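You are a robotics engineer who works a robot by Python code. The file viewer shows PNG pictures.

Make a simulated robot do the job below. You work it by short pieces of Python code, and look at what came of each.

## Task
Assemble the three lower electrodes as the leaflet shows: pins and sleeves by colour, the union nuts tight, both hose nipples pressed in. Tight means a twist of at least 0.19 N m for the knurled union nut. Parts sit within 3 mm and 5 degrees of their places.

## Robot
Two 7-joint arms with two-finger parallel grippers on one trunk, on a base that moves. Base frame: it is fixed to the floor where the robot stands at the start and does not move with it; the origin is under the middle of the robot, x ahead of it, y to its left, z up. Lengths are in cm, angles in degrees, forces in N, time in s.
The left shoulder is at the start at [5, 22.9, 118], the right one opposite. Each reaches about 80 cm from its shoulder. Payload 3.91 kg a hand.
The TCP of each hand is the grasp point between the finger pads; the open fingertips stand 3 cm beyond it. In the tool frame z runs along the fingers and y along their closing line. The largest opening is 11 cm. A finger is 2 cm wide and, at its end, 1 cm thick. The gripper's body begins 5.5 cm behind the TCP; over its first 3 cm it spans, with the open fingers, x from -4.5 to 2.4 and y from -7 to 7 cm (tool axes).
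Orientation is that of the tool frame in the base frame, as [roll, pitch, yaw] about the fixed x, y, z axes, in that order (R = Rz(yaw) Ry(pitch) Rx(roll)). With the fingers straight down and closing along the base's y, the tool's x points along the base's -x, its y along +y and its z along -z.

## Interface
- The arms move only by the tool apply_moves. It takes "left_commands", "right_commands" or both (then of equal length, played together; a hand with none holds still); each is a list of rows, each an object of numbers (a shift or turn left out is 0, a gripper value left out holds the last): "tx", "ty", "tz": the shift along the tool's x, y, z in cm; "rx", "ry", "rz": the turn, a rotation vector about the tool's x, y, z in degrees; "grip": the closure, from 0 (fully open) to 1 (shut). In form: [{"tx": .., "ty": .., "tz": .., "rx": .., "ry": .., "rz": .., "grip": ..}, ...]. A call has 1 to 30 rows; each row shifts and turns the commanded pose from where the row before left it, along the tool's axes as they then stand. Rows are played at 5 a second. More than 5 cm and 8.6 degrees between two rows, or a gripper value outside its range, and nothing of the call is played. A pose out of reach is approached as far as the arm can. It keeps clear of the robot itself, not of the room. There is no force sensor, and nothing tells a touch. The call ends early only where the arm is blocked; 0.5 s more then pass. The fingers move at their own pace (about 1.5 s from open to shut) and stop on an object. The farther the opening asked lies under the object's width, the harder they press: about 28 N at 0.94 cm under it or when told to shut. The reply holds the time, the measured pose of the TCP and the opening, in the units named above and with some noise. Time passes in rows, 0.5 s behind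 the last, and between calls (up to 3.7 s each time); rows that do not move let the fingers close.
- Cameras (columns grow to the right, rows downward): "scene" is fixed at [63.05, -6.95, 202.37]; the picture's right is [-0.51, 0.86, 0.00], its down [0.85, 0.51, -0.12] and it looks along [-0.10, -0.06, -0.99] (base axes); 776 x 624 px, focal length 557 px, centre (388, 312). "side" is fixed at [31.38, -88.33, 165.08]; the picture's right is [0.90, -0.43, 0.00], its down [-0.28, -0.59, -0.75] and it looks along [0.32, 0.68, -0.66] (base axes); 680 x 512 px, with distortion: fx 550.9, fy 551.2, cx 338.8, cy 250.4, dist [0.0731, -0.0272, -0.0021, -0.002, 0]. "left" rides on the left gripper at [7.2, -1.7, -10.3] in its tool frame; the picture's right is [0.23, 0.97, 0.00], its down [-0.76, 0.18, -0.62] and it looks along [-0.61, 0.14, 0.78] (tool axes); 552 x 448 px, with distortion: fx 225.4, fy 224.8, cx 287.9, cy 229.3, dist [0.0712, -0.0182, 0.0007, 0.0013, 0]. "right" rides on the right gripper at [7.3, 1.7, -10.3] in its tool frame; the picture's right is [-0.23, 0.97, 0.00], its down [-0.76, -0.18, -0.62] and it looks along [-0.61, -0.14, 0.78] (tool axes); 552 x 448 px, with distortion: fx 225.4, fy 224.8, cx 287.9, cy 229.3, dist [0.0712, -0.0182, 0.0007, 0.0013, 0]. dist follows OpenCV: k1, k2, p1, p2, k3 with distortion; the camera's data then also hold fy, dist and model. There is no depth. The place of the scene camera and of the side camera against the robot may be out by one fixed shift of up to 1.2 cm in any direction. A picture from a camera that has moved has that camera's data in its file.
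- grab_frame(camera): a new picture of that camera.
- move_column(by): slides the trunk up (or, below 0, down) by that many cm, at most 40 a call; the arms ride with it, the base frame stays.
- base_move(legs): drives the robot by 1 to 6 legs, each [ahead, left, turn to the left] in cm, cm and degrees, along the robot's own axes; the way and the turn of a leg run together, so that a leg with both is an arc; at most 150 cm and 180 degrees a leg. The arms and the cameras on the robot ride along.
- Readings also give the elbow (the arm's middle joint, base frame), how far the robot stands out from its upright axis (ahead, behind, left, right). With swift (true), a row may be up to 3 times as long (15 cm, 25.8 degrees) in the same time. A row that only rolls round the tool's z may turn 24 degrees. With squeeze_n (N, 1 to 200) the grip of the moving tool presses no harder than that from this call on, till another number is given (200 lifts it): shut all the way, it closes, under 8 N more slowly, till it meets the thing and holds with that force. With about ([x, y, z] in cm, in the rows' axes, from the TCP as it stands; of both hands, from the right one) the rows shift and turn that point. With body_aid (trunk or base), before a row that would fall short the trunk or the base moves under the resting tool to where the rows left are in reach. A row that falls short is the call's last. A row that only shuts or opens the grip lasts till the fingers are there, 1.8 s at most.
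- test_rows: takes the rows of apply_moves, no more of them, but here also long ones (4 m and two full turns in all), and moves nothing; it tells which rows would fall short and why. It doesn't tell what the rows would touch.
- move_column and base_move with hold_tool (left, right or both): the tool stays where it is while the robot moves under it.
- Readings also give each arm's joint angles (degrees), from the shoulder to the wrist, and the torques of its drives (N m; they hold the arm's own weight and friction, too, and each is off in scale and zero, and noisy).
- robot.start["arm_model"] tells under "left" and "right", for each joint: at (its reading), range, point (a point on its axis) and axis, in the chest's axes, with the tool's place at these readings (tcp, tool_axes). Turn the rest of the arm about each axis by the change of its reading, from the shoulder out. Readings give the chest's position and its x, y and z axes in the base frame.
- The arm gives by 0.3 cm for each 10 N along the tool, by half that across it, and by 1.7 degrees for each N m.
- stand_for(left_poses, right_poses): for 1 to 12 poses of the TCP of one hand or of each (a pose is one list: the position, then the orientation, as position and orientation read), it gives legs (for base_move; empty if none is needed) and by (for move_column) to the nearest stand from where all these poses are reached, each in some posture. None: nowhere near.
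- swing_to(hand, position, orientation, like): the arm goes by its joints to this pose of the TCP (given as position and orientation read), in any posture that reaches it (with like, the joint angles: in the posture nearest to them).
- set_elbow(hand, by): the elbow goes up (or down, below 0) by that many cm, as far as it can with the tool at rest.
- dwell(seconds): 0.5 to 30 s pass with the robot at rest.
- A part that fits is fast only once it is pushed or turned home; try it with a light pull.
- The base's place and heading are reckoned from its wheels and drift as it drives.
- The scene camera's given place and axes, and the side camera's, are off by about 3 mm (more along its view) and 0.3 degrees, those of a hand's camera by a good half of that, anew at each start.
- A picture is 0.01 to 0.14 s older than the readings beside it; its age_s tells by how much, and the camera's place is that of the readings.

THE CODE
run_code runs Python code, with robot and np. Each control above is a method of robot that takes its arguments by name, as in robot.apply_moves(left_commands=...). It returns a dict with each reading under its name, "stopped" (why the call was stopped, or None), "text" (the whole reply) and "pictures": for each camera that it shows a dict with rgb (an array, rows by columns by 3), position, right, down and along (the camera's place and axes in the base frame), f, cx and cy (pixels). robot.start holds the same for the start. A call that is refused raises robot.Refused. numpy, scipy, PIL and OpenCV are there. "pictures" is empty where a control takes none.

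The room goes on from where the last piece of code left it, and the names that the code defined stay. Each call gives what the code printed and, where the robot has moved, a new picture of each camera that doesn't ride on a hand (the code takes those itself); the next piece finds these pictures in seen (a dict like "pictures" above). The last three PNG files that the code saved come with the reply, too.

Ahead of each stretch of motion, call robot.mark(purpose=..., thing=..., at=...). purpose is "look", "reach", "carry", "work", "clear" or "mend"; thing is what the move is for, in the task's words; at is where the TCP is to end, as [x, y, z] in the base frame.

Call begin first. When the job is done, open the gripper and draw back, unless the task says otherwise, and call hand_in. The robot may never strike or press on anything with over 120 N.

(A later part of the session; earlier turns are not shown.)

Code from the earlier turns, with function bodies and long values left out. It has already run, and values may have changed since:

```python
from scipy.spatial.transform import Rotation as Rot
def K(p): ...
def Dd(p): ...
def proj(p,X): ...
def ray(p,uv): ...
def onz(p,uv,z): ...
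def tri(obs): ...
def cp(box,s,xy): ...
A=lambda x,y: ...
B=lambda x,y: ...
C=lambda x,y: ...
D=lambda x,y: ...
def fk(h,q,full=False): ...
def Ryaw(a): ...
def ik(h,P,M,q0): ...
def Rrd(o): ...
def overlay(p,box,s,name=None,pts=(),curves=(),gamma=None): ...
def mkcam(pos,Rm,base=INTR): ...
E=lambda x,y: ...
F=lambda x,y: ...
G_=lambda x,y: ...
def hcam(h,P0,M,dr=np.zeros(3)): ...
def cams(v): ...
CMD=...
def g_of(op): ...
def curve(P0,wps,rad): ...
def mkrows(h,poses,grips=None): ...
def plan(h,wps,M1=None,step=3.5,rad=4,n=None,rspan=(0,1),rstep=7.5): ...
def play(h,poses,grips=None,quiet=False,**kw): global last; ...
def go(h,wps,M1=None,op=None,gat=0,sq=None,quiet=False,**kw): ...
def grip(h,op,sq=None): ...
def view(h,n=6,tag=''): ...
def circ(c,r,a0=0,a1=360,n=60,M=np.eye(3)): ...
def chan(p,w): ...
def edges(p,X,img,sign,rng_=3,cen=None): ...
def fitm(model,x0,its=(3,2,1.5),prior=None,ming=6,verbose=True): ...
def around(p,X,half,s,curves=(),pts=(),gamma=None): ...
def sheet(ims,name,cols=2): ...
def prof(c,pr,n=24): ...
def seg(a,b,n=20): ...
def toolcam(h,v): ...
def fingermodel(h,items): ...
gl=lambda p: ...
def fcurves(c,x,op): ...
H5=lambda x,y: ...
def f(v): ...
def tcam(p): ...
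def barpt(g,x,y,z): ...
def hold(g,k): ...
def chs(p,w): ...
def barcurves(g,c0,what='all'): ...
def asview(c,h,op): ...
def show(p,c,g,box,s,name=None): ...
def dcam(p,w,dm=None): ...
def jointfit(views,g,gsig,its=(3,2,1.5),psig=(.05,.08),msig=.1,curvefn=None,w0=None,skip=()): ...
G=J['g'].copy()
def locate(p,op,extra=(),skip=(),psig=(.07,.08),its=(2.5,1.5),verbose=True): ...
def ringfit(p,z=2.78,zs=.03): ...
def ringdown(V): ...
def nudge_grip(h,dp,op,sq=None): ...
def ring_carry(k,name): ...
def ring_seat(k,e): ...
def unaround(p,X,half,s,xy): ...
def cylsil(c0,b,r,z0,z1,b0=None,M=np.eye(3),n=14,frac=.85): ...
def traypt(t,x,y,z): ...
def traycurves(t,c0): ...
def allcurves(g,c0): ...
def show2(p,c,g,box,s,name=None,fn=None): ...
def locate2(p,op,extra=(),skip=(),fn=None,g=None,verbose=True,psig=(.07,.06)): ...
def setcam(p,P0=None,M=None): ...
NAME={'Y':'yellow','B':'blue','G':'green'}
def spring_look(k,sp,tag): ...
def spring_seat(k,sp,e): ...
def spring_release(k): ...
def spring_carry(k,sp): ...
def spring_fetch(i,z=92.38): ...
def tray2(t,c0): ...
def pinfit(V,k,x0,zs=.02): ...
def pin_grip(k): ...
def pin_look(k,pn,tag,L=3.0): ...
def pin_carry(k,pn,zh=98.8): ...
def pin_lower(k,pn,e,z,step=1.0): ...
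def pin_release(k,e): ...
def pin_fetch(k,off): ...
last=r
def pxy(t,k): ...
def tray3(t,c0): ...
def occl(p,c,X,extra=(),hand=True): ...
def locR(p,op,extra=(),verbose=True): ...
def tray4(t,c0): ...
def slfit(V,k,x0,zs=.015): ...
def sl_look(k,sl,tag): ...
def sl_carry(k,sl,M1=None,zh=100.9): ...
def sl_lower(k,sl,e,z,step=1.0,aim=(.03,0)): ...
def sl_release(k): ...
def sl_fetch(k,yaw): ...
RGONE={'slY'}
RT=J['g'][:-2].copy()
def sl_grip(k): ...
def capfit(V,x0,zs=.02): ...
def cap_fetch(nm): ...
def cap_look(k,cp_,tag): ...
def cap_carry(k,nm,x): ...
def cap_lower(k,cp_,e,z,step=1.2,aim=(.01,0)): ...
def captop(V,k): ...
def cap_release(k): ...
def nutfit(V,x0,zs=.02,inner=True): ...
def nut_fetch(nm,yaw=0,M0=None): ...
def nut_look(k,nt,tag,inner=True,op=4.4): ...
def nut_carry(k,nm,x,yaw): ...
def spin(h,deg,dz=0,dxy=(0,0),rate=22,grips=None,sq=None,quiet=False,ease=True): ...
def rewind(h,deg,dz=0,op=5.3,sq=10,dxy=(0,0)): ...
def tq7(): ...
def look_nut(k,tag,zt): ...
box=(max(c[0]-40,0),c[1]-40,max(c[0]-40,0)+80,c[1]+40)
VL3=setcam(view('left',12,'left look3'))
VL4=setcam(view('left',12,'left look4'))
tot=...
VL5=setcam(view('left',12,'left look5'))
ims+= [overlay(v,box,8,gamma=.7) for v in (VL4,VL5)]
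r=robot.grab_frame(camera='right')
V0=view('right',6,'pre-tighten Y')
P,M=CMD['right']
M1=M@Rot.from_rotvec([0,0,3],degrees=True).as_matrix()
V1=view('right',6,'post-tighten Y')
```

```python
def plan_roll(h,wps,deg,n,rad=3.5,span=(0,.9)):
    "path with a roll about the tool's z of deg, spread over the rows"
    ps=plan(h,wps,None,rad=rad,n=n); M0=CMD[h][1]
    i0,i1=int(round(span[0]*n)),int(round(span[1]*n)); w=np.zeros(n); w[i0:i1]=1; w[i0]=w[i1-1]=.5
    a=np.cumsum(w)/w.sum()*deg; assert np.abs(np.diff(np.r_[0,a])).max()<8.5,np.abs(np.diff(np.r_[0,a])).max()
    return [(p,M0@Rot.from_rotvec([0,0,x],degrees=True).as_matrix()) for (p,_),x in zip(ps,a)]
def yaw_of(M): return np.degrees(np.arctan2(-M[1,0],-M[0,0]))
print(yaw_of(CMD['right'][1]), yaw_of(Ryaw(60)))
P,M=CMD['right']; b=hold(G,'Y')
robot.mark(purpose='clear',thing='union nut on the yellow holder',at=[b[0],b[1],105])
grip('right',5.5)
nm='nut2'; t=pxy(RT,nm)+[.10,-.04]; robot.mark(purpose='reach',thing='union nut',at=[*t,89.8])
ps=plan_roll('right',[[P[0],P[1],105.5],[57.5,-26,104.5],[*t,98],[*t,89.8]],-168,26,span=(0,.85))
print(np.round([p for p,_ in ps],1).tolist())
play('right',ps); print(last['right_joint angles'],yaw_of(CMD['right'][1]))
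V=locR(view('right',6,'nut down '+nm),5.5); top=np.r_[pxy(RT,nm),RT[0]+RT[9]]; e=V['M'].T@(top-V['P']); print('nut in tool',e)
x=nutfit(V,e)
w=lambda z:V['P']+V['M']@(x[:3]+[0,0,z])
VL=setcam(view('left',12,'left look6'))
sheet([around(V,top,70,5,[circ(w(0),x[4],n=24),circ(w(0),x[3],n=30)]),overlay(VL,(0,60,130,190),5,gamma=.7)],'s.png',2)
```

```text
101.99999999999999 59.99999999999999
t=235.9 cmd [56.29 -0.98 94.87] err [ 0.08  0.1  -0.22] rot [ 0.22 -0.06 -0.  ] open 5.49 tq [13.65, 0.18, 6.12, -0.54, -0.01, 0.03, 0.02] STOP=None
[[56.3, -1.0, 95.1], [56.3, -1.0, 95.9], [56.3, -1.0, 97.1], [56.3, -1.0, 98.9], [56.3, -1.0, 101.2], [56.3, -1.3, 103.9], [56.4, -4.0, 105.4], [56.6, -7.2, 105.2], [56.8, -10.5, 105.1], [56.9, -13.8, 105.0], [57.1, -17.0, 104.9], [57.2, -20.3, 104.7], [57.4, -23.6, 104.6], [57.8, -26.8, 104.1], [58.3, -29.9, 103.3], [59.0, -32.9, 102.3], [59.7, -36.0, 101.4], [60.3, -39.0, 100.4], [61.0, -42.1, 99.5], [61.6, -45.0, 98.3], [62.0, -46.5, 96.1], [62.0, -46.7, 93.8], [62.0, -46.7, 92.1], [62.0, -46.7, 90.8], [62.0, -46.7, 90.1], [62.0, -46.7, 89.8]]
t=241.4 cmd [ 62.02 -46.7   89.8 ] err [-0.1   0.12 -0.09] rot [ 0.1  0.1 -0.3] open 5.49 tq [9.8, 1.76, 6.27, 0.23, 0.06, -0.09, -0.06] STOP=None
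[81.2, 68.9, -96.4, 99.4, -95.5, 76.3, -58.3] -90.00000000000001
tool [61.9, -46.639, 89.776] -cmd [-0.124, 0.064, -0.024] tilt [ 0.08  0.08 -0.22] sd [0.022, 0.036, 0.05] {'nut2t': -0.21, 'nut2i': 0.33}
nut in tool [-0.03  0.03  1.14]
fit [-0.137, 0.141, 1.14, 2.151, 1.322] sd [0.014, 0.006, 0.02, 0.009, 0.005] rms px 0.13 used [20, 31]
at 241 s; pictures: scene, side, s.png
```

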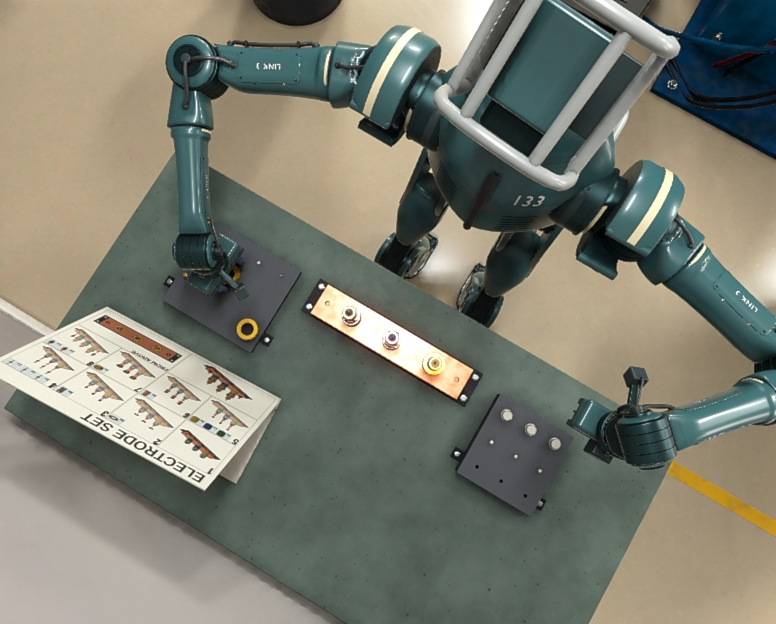

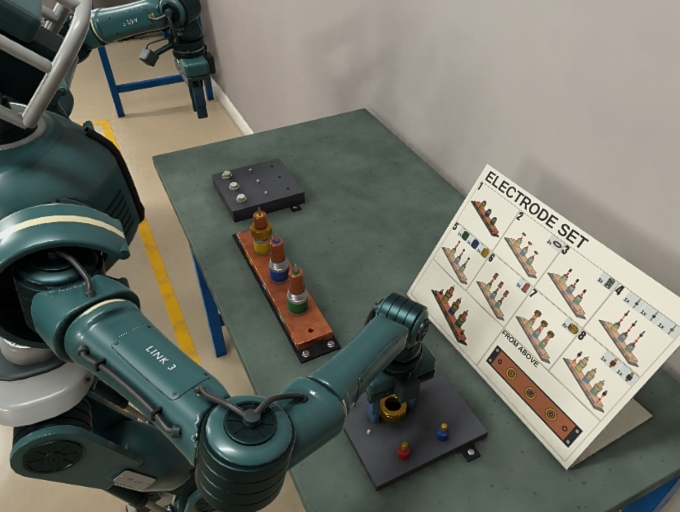

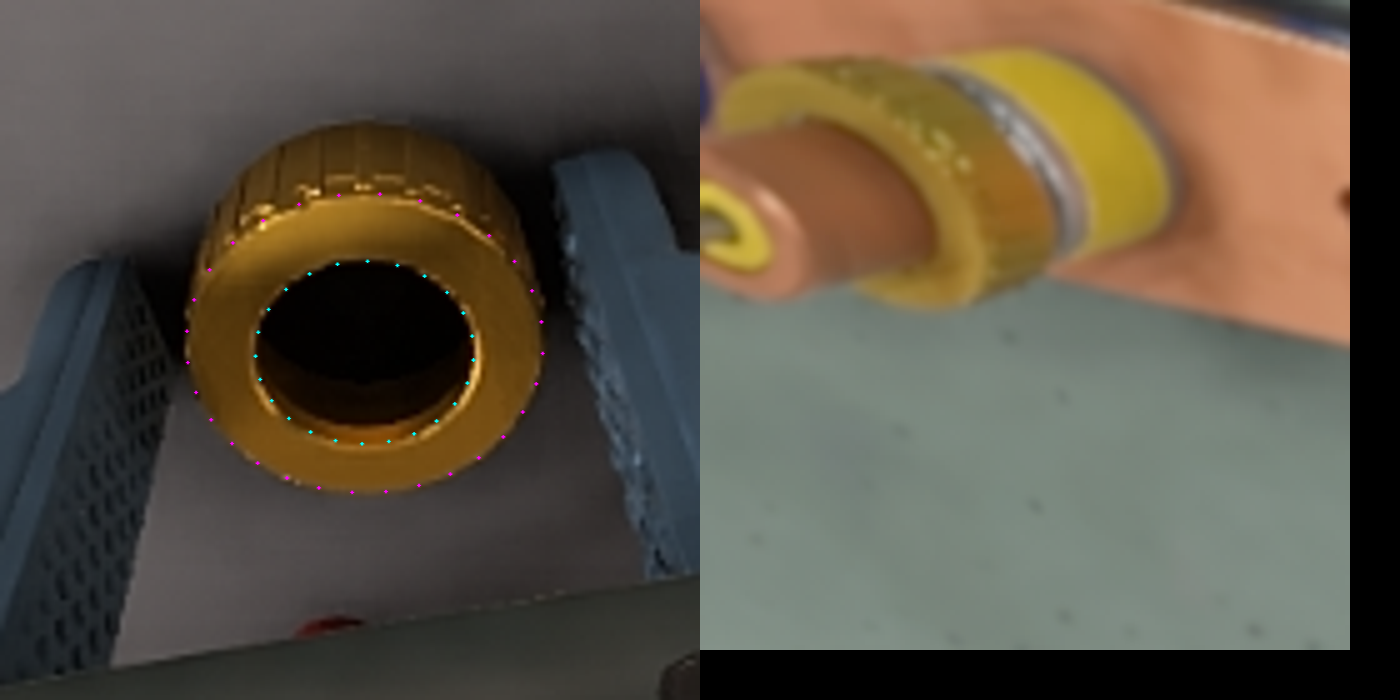

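```python
def nut_take(k,nm,x,deg,n=22):
    dp=CMD['right'][1]@np.array([x[0],x[1],0])
    nudge_grip('right',dp,0,sq=10) if np.linalg.norm(dp)>.04 else grip('right',0,sq=10)
    RGONE.add(nm); V=setcam(view('right',6,'nut gripped '+k)); x=nutfit(V,x*[0,0,1,1,1])[:3]
    assert 4.1<last['right_opening']<4.6
    b=hold(G,k); robot.mark(purpose='carry',thing='union nut to the %s holder'%NAME[k],at=[b[0],b[1],94.75+x[2]])
    P0=CMD['right'][0]; M1=CMD['right'][1]@Rot.from_rotvec([0,0,deg],degrees=True).as_matrix()
    t=b[:2]+[.07,-0.06]-(M1@[x[0],x[1],0])[:2]; zt=99.7+x[2]
    wp=[P0+[0,0,7.5],[57.5,-28,104.3],[*t,104.8],[*t,zt]] if k!='G' else [P0+[0,0,7.5],[60,-27,104.6],[*t,105],[*t,zt]]
    ps=plan_roll('right',wp,deg,n,span=(.1,.9)); print(np.round([p for p,_ in ps],1).tolist())
    play('right',ps); print(last['right_joint angles'],yaw_of(CMD['right'][1]))
    return (x,)+nut_look(k,x,'nut over '+k)
nt,V,e,ims=nut_take('B','nut2',x,-135,n=23); sheet(ims,'s.png',2)
```

```text
t=242.7 cmd [ 62.17 -46.84  89.8 ] err [-0.28  0.07 -0.18] rot [ 0.1  0.1 -0.4] open 4.27 tq [10.59, 1.23, 6.11, 0.27, -0.01, 0.02, -0.02] STOP=None
fit [0.065, -0.01, 1.139, 2.159, 1.326] sd [0.014, 0.006, 0.02, 0.009, 0.005] rms px 0.21 used [20, 31]
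[[62.2, -46.8, 90.0], [62.2, -46.8, 90.8], [62.2, -46.8, 92.0], [62.2, -46.8, 93.6], [62.1, -46.5, 95.8], [61.7, -45.0, 97.8], [61.1, -42.5, 98.9], [60.5, -40.0, 99.8], [59.9, -37.5, 100.8], [59.2, -35.0, 101.7], [58.6, -32.5, 102.6], [58.0, -29.9, 103.5], [57.6, -27.3, 104.1], [57.3, -24.5, 104.4], [57.1, -21.8, 104.5], [56.9, -19.0, 104.6], [56.8, -16.3, 104.6], [56.6, -13.7, 104.7], [56.5, -11.6, 104.3], [56.4, -10.6, 103.0], [56.4, -10.4, 101.8], [56.4, -10.4, 101.1], [56.4, -10.4, 100.8]]
t=247.6 cmd [ 56.4  -10.44 100.84] err [ 0.04  0.12 -0.1 ] rot [-0.14  0.   -0.2 ] open 4.27 tq [13.28, 0.51, 6.72, -0.08, -0.04, -0.03, 0.01] STOP=None
[93.5, 19.1, -90.7, 106.7, -86.7, 89.6, -137.2] 44.99999999999998
tool [56.289, -10.317, 100.878] -cmd [-0.116, 0.12, 0.038] tilt [-0.14 -0.02 -0.12] sd [0.019, 0.02, 0.021] {'Yb0': (0.09, 17), 'Yb1': (0.16, 15), 'Bb0': (-0.67, 24), 'Bb1': (0.11, 19), 'Gb0': (-0.55, 24), 'Gb1': (0.37, 21), 'hL': (0.05, 5), 'hLend': (0.03, 8), 'hR': (-0.48, 20), 'hRend': (0.08, 7), 'far': (0.07, 19)}
fit [0.017, -0.003, 1.14, 2.114, 1.367] sd [0.015, 0.008, 0.02, 0.01, 0.007] rms px 0.34 used [20, 35]
nut top rel holder [-0.02  0.1  12.25]
at 248 s; pictures: scene, side, s.png
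```

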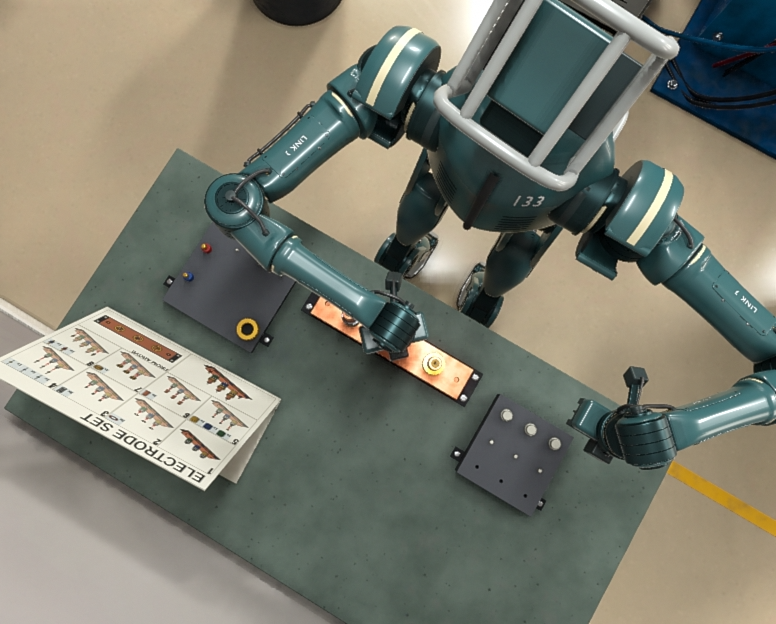

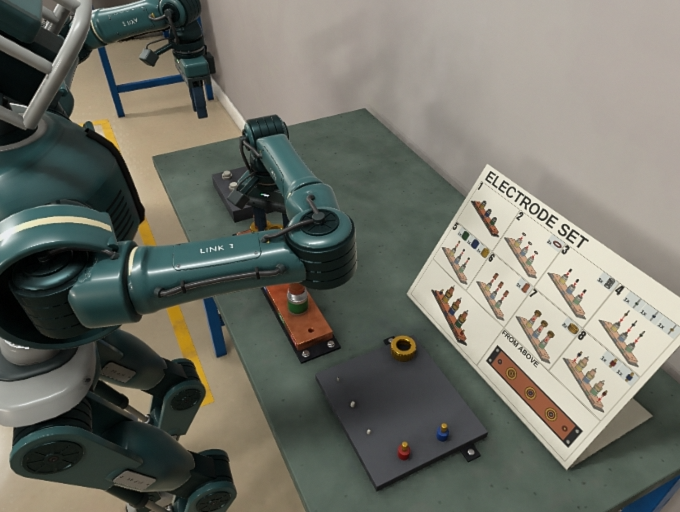

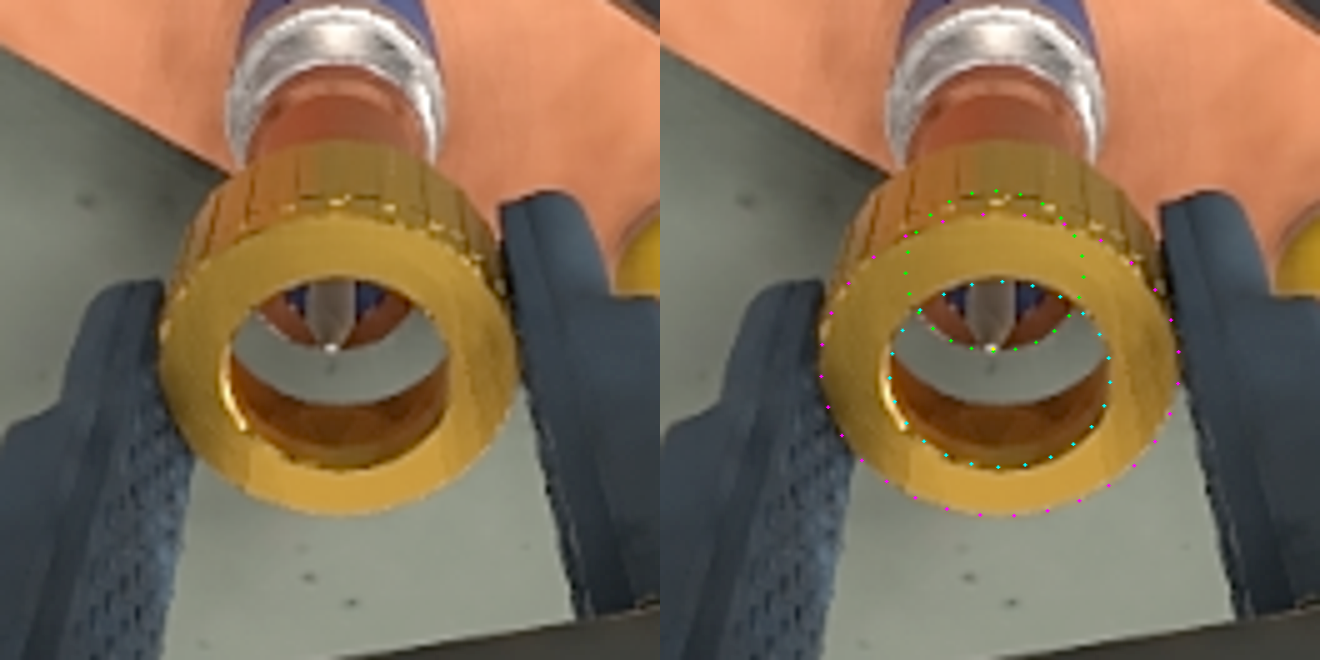

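```python
P=CMD['right'][0]
go('right',[P+[.03,-.12,-1.92]],n=3)
V,e,ims=nut_look('B',nt,'nut lip over cap B'); sheet(ims,'s.png',2)
```

```text
t=248.6 cmd [ 56.43 -10.56  98.92] err [ 0.1   0.01 -0.13] rot [-0.07  0.07 -0.3 ] open 4.27 tq [13.2, 0.38, 6.58, -0.02, -0.01, -0.01, -0.06] STOP=None
tool [56.404, -10.489, 98.963] -cmd [-0.03, 0.068, 0.043] tilt [-0.11  0.   -0.22] sd [0.017, 0.018, 0.02] {'Yb0': (0.03, 17), 'Yb1': (0.17, 11), 'Bb0': (-0.77, 24), 'Bb1': (0.24, 19), 'Gb0': (-0.77, 22), 'Gb1': (0.45, 20), 'hL': (-0.33, 4), 'hLend': (-0.11, 7), 'hR': (-0.38, 18), 'hRend': (0.05, 8), 'far': (0.12, 19)}
fit [0.039, 0.008, 1.14, 2.134, 1.362] sd [0.015, 0.007, 0.02, 0.01, 0.006] rms px 0.34 used [20, 35]
nut top rel holder [ 0.08 -0.08 10.34]
at 249 s; pictures: scene, side, s.png
```

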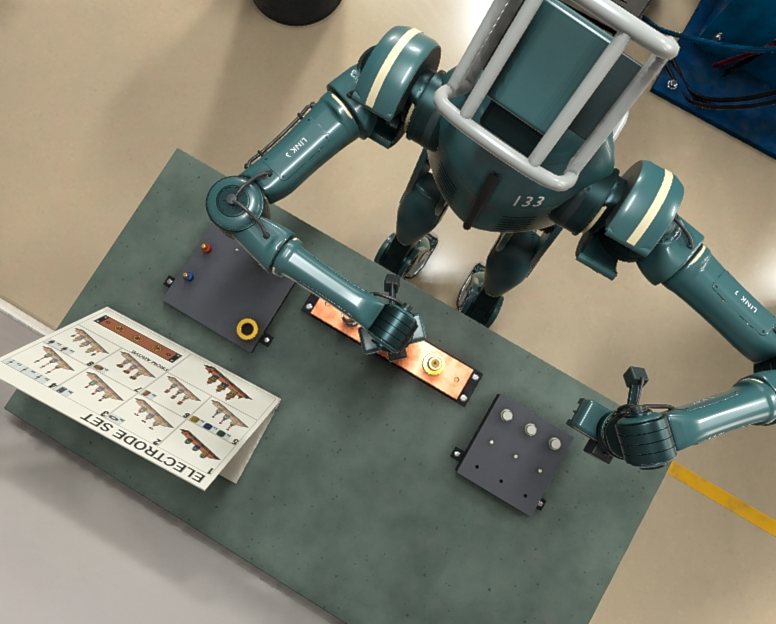

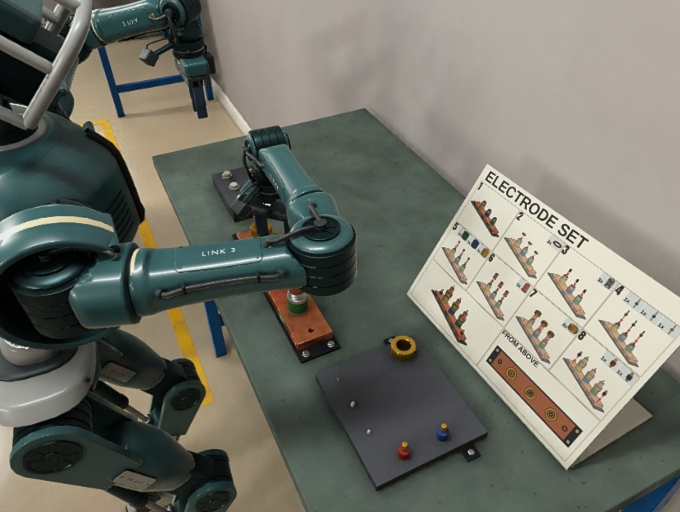

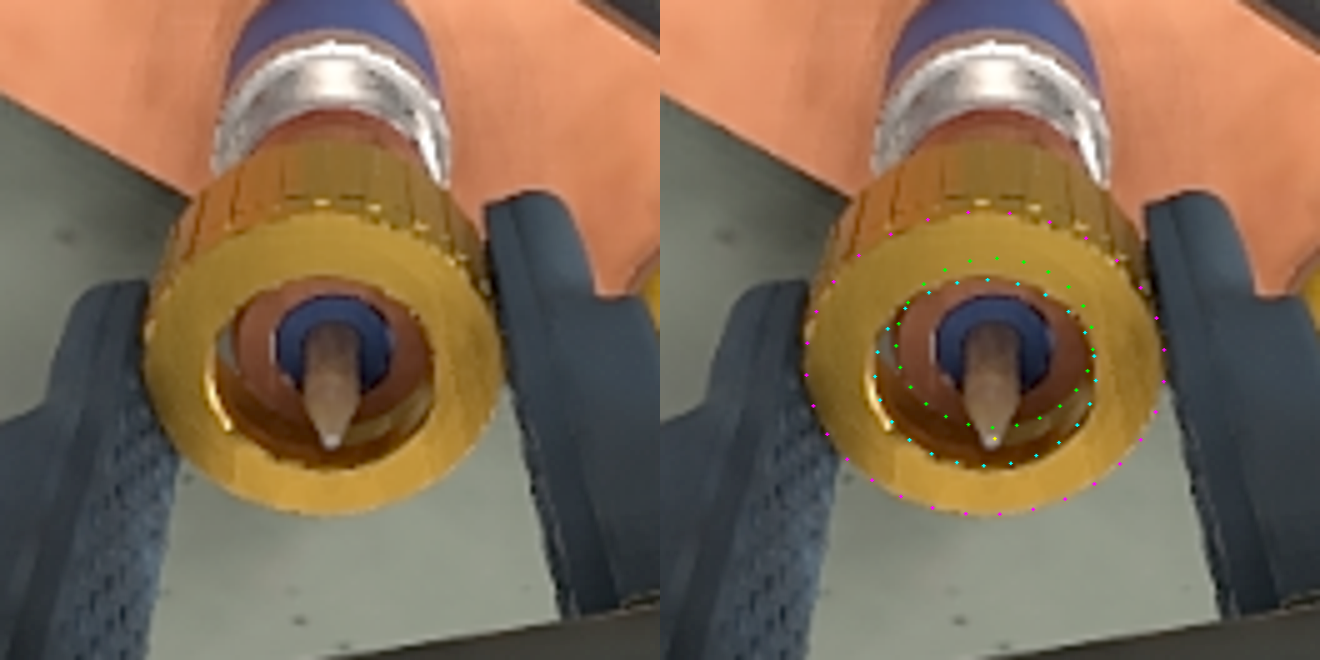

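```python
P=CMD['right'][0]; M=CMD['right'][1]
d=np.array([-.06,.06,0])
play('right',[(P+d+[0,0,z],M) for z in (-.1,-.35,-.7,-1.0)])
V,e,ims=nut_look('B',nt,'nut round cap B',inner=False)
if V['P'][2]-CMD['right'][0][2]<.16 and last['right_joint torques'][0]>12.3:
    go('right',[CMD['right'][0]+[0,0,7.29-.22-e[2]]],n=6)
    V,i2=look_nut('B','nut at thread B',7.29); ims+=i2
sheet(ims,'s.png',2)
```

```text
t=249.9 cmd [ 56.37 -10.5   97.92] err [ 0.09  0.25 -0.12] rot [-0.14  0.   -0.3 ] open 4.27 tq [12.79, -0.05, 6.43, 0.0, -0.07, -0.08, -0.07] STOP=None
tool [56.301, -10.414, 97.972] -cmd [-0.073, 0.083, 0.053] tilt [-0.17 -0.05 -0.18] sd [0.016, 0.016, 0.02] {'Yb0': (-0.02, 13), 'Yb1': (0.13, 11), 'Bb0': (-0.72, 24), 'Bb1': (0.25, 20), 'Gb0': (-0.68, 21), 'Gb1': (0.33, 21), 'hL': (0.65, 5), 'hLend': (-0.06, 8), 'hR': (-0.25, 18), 'hRend': (0.24, 6), 'far': (0.12, 19)}
fit [0.051, -0.01, 1.14, 2.146, 1.328] sd [0.035, 0.013, 0.02, 0.027, 0.03] rms px 0.15 used [20]
nut top rel holder [-0.02 -0.03  9.35]
t=251.3 cmd [ 56.37 -10.5   95.64] err [ 0.09 -0.02  0.07] rot [-0.14  0.   -0.3 ] open 4.3 tq [10.82, 0.36, 5.0, 0.22, -0.01, -0.23, -0.09] STOP=None
tool [56.319, -10.473, 95.893] -cmd [-0.056, 0.024, 0.253] tilt [-0.12 -0.05 -0.22] sd [0.017, 0.014, 0.027] {'Yb0': (-0.01, 11), 'Yb1': (0.01, 11), 'Bb0': (-0.69, 22), 'Bb1': (0.18, 15), 'Gb0': (-0.34, 24), 'Gb1': (0.23, 22), 'hR': (-0.39, 18), 'far': (0.25, 17)}
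at 251 s; pictures: scene, side, s.png
```

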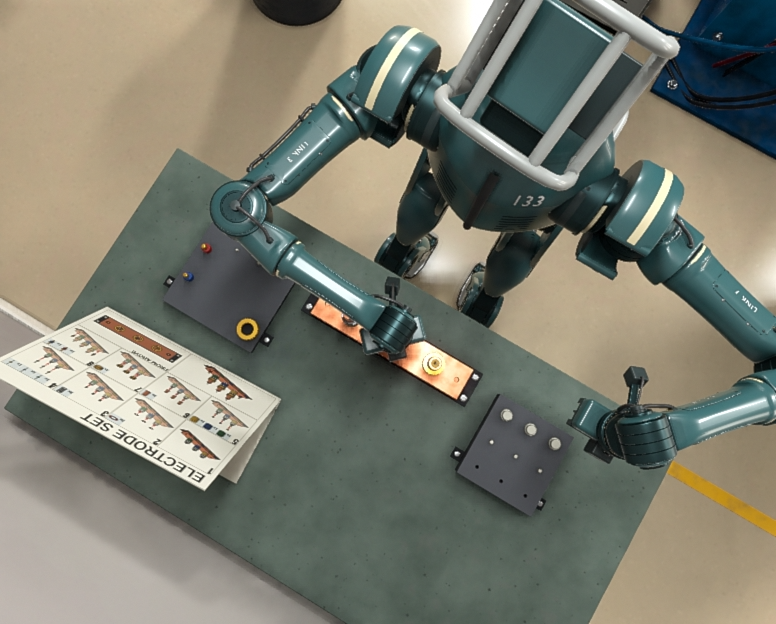

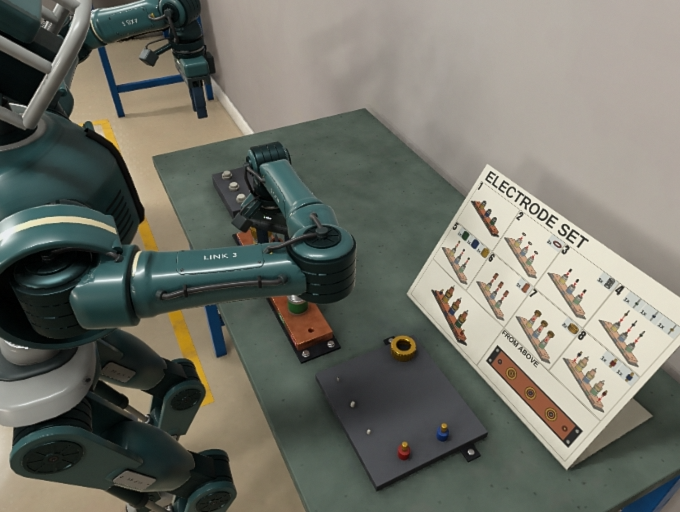

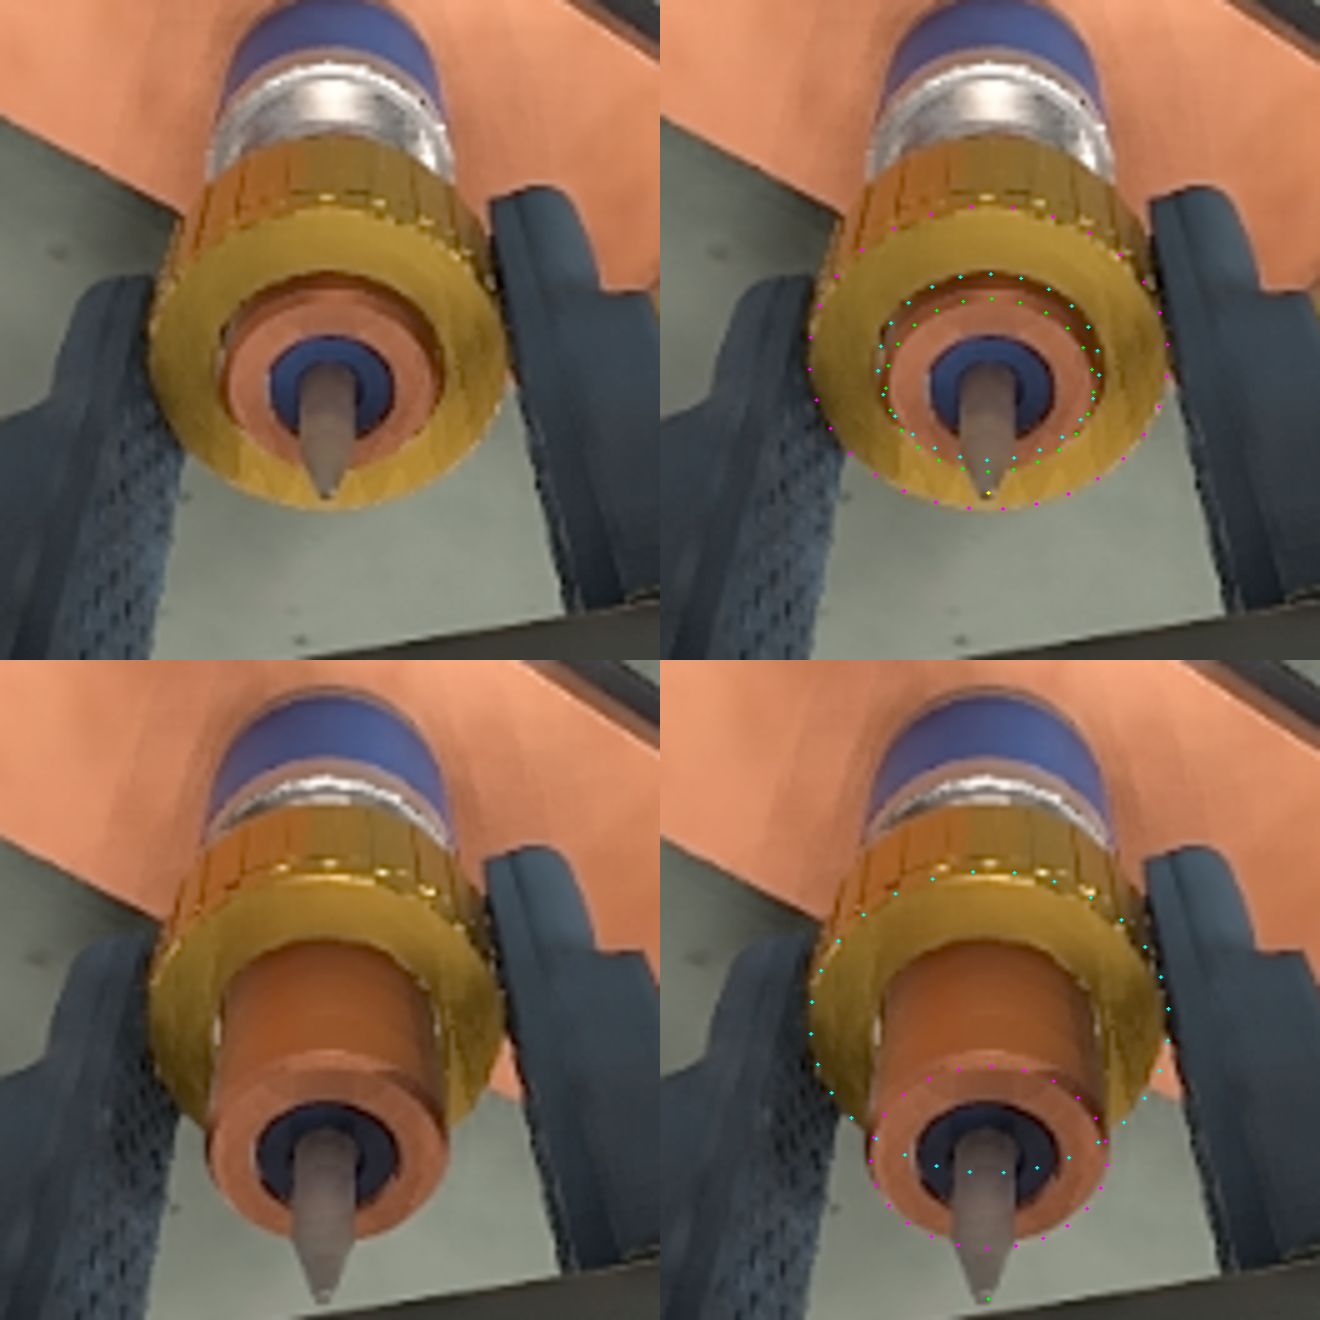

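```python
b=hold(G,'B')
robot.mark(purpose='work',thing='screw the union nut onto the blue holder',at=[b[0],b[1],95.0])
spin('right',300,dz=-.08); print(last['right_joint angles'],last["right joints allow a turn about the tool's z of"])
V,ims=look_nut('B','nut B stroke1',7.1); sheet(ims,'s.png',2)
```

```text
t=254.8 cmd [ 56.37 -10.5   95.56] err [0.11 0.18 0.09] rot [-0.04 -0.22  0.1 ] open 4.3 tq [11.21, -0.73, 5.02, 0.02, -0.12, -0.06, 0.05] STOP=None
[82.2, 19.4, -87.9, 106.8, -97.4, 91.6, 162.2] [10.0, -330.0]
tool [56.353, -10.46, 95.75] -cmd [-0.022, 0.037, 0.19] tilt [-0.05 -0.17  0.1 ] sd [0.017, 0.013, 0.042] {'Bb0': (-0.53, 24), 'Bb1': (0.13, 8), 'Gb0': (-0.38, 22), 'far': (0.08, 27)}
at 255 s; pictures: scene, side, s.png
```

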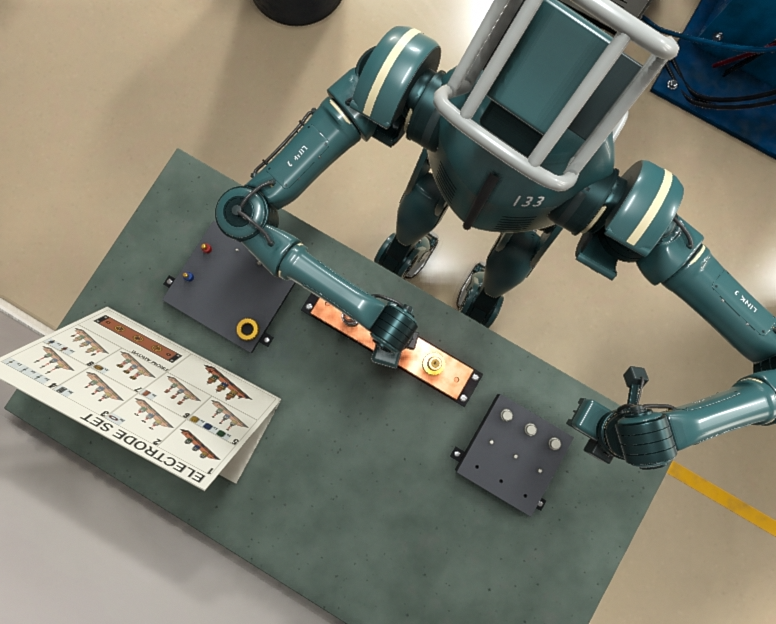

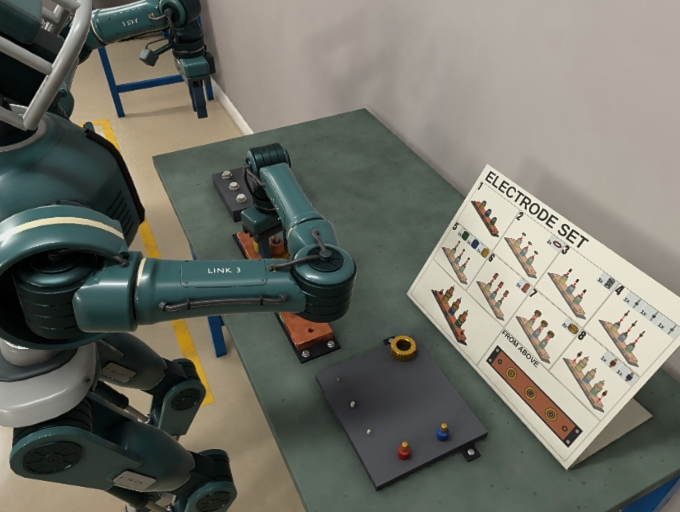

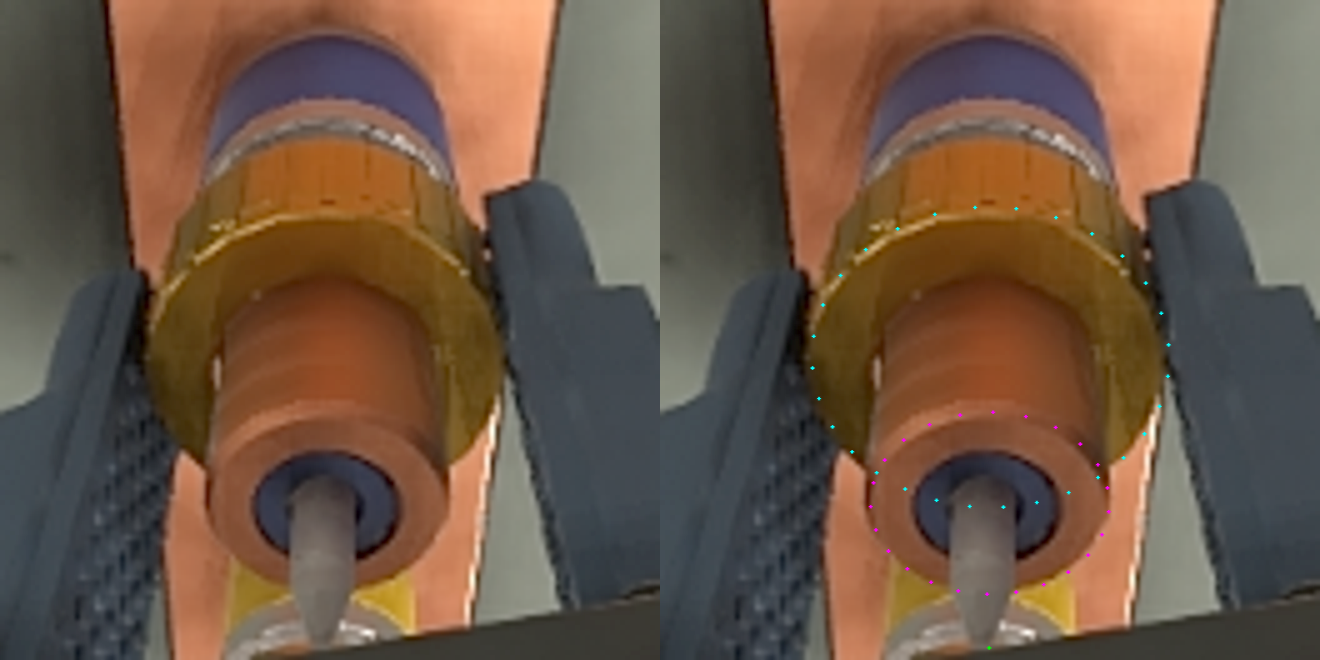

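```python
ims=[]
for i in range(3):
    rewind('right',325,dz=.06 if i==0 else .02); o0=last['right_opening']
    spin('right',325,dz=-.18)
    V,i2=look_nut('B','nut B stroke%d'%(i+2),7.11-.18*(i+1)); ims.append(i2[1])
    if tq7()>.17 or abs(last['right_opening']-o0)>.06: break
print(i,last['right_joint angles'])
sheet(ims,'s.png',3)
```

```text
t=259.7 cmd [ 56.37 -10.5   95.62] err [-0.08  0.07 -0.27] rot [-0.01 -0.32 -0.4 ] open 4.26 tq [12.93, -1.37, 6.51, 0.28, 0.3, -0.33, -0.02] STOP=None
t=263.3 cmd [ 56.37 -10.5   95.44] err [-0.04  0.05 -0.3 ] rot [ 0.07  0.12 -0.6 ] open 4.22 tq [12.14, -1.85, 6.85, 0.87, 0.17, -0.38, 0.01] STOP=None
tool [56.338, -10.515, 95.487] -cmd [-0.036, -0.018, 0.047] tilt [ 0.04  0.1  -0.43] sd [0.017, 0.012, 0.044] {'Bb0': (-0.39, 24), 'Gb0': (-0.1, 24), 'far': (0.01, 27)}
t=268.2 cmd [ 56.37 -10.5   95.46] err [-0.11  0.1  -0.18] rot [ 0.13  0.06 -0.3 ] open 4.17 tq [12.81, 0.33, 5.87, 1.01, 0.45, 0.2, -0.03] STOP=None
t=271.8 cmd [ 56.37 -10.5   95.28] err [ 0.02  0.14 -0.12] rot [-0.17 -0.15 -0.8 ] open 4.14 tq [11.5, -1.57, 6.27, 0.98, 0.24, -0.46, 0.06] STOP=None
tool [56.326, -10.486, 95.341] -cmd [-0.049, 0.011, 0.061] tilt [-0.12 -0.1  -0.59] sd [0.017, 0.012, 0.043] {'Bb0': (-0.32, 24), 'Gb0': (-0.1, 23), 'Gb1': (-1.0, 5), 'far': (0.02, 27)}
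t=276.8 cmd [ 56.37 -10.5   95.3 ] err [ 0.09  0.08 -0.37] rot [-0.06  0.13 -0.6 ] open 4.21 tq [12.92, 0.04, 6.27, 0.18, 0.1, -0.05, -0.07] STOP=None
t=280.4 cmd [ 56.37 -10.5   95.12] err [ 0.05  0.07 -0.22] rot [ 0.1   0.03 -0.6 ] open 4.21 tq [12.76, -0.72, 6.5, 0.39, -0.03, 0.07, 0.05] STOP=None
tool [56.319, -10.49, 95.156] -cmd [-0.056, 0.007, 0.036] tilt [ 0.07  0.03 -0.44] sd [0.017, 0.011, 0.042] {'Bb0': (-0.35, 24), 'Gb0': (-0.06, 24), 'far': (-0.02, 26)}
2 [81.1, 19.4, -87.8, 106.6, -98.2, 91.6, 162.5]
at 280 s; pictures: scene, side, s.png
```

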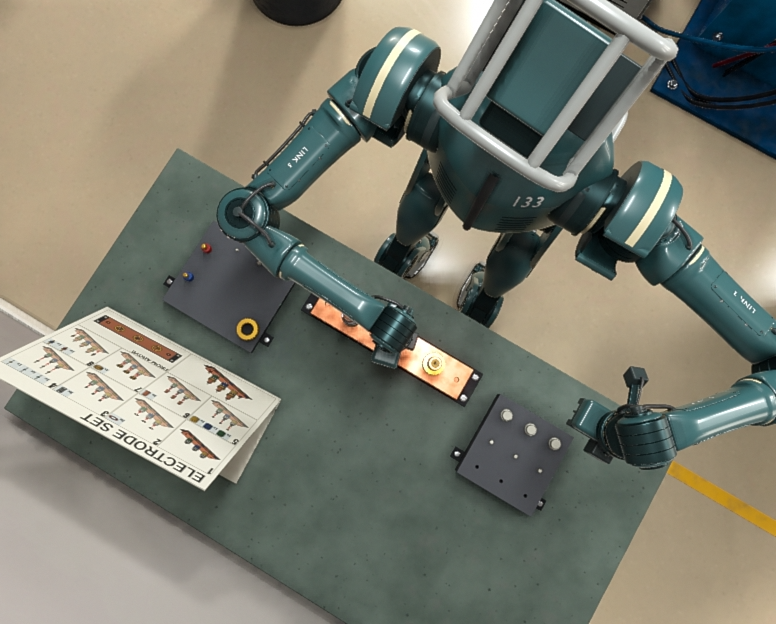

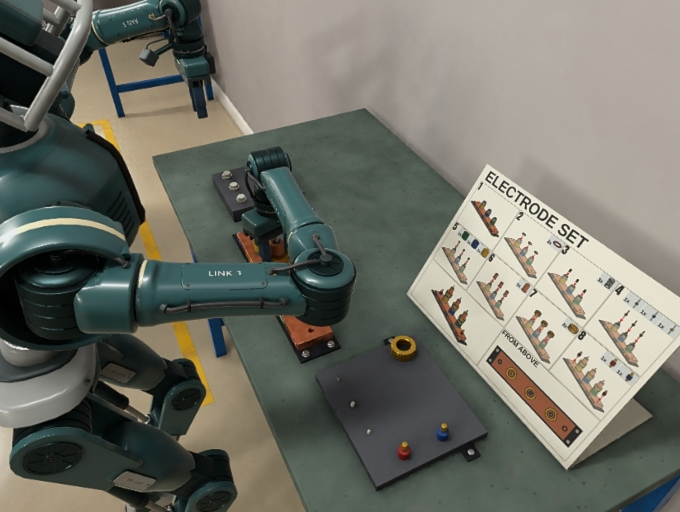

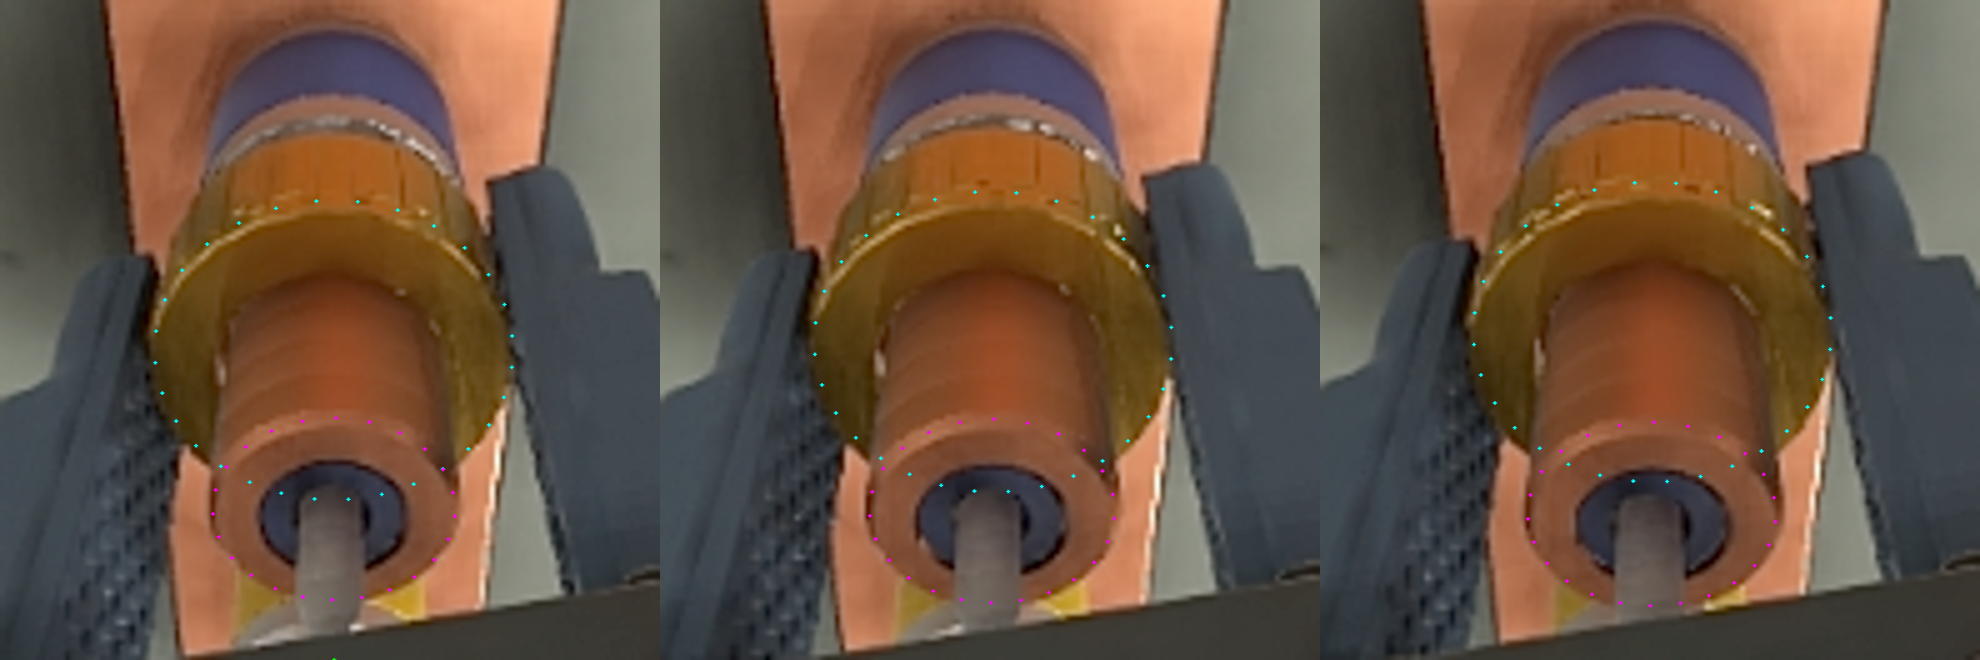

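```python
rewind('right',300,dz=.03,sq=20); o0=last['right_opening']; tot=0
for d in [110]+[20]*9:
    spin('right',d,dz=-.19*d/360); tot+=d
    if tq7()>.14 or abs(last['right_opening']-o0)>.05: break
print(tot,last['right_joint angles'])
V,ims=look_nut('B','nut B stroke5',6.57); sheet(ims,'s.png',2)
```

```text
t=285.3 cmd [ 56.37 -10.5   95.15] err [ 0.07  0.07 -0.21] rot [-0.   -0.28 -0.6 ] open 4.22 tq [13.27, -0.38, 6.25, 0.09, 0.01, 0.04, -0.03] STOP=None
t=286.9 cmd [ 56.37 -10.5   95.09] err [ 0.07  0.03 -0.2 ] rot [-0.27  0.1  -0.7 ] open 4.22 tq [12.3, -0.85, 6.98, 0.73, 0.11, -0.5, 0.04] STOP=None
t=287.4 cmd [ 56.37 -10.5   95.08] err [ 0.06  0.02 -0.2 ] rot [-0.22  0.18 -0.6 ] open 4.22 tq [12.33, -1.78, 5.84, 0.94, 0.12, -0.44, 0.06] STOP=None
t=288.0 cmd [ 56.37 -10.5   95.07] err [ 0.05  0.02 -0.2 ] rot [ 0.03  0.1  -0.5 ] open 4.22 tq [11.85, -1.97, 6.63, 0.21, 0.01, -0.68, 0.13] STOP=None
t=288.7 cmd [ 56.37 -10.5   95.06] err [ 0.04  0.02 -0.19] rot [0.06 0.08 0.2 ] open 4.22 tq [11.38, -1.65, 6.06, 0.03, 0.06, -0.54, 0.41] STOP=None
170 [83.6, 19.4, -91.0, 106.5, -96.6, 88.7, 32.1]
tool [56.334, -10.41, 95.098] -cmd [-0.041, 0.087, 0.037] tilt [0.06 0.07 0.24] sd [0.013, 0.013, 0.036] {'Yb0': (-0.08, 24), 'Yb1': (-0.07, 24), 'Bb0': (-0.15, 24), 'far': (0.1, 62)}
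at 289 s; pictures: scene, side, s.png
```

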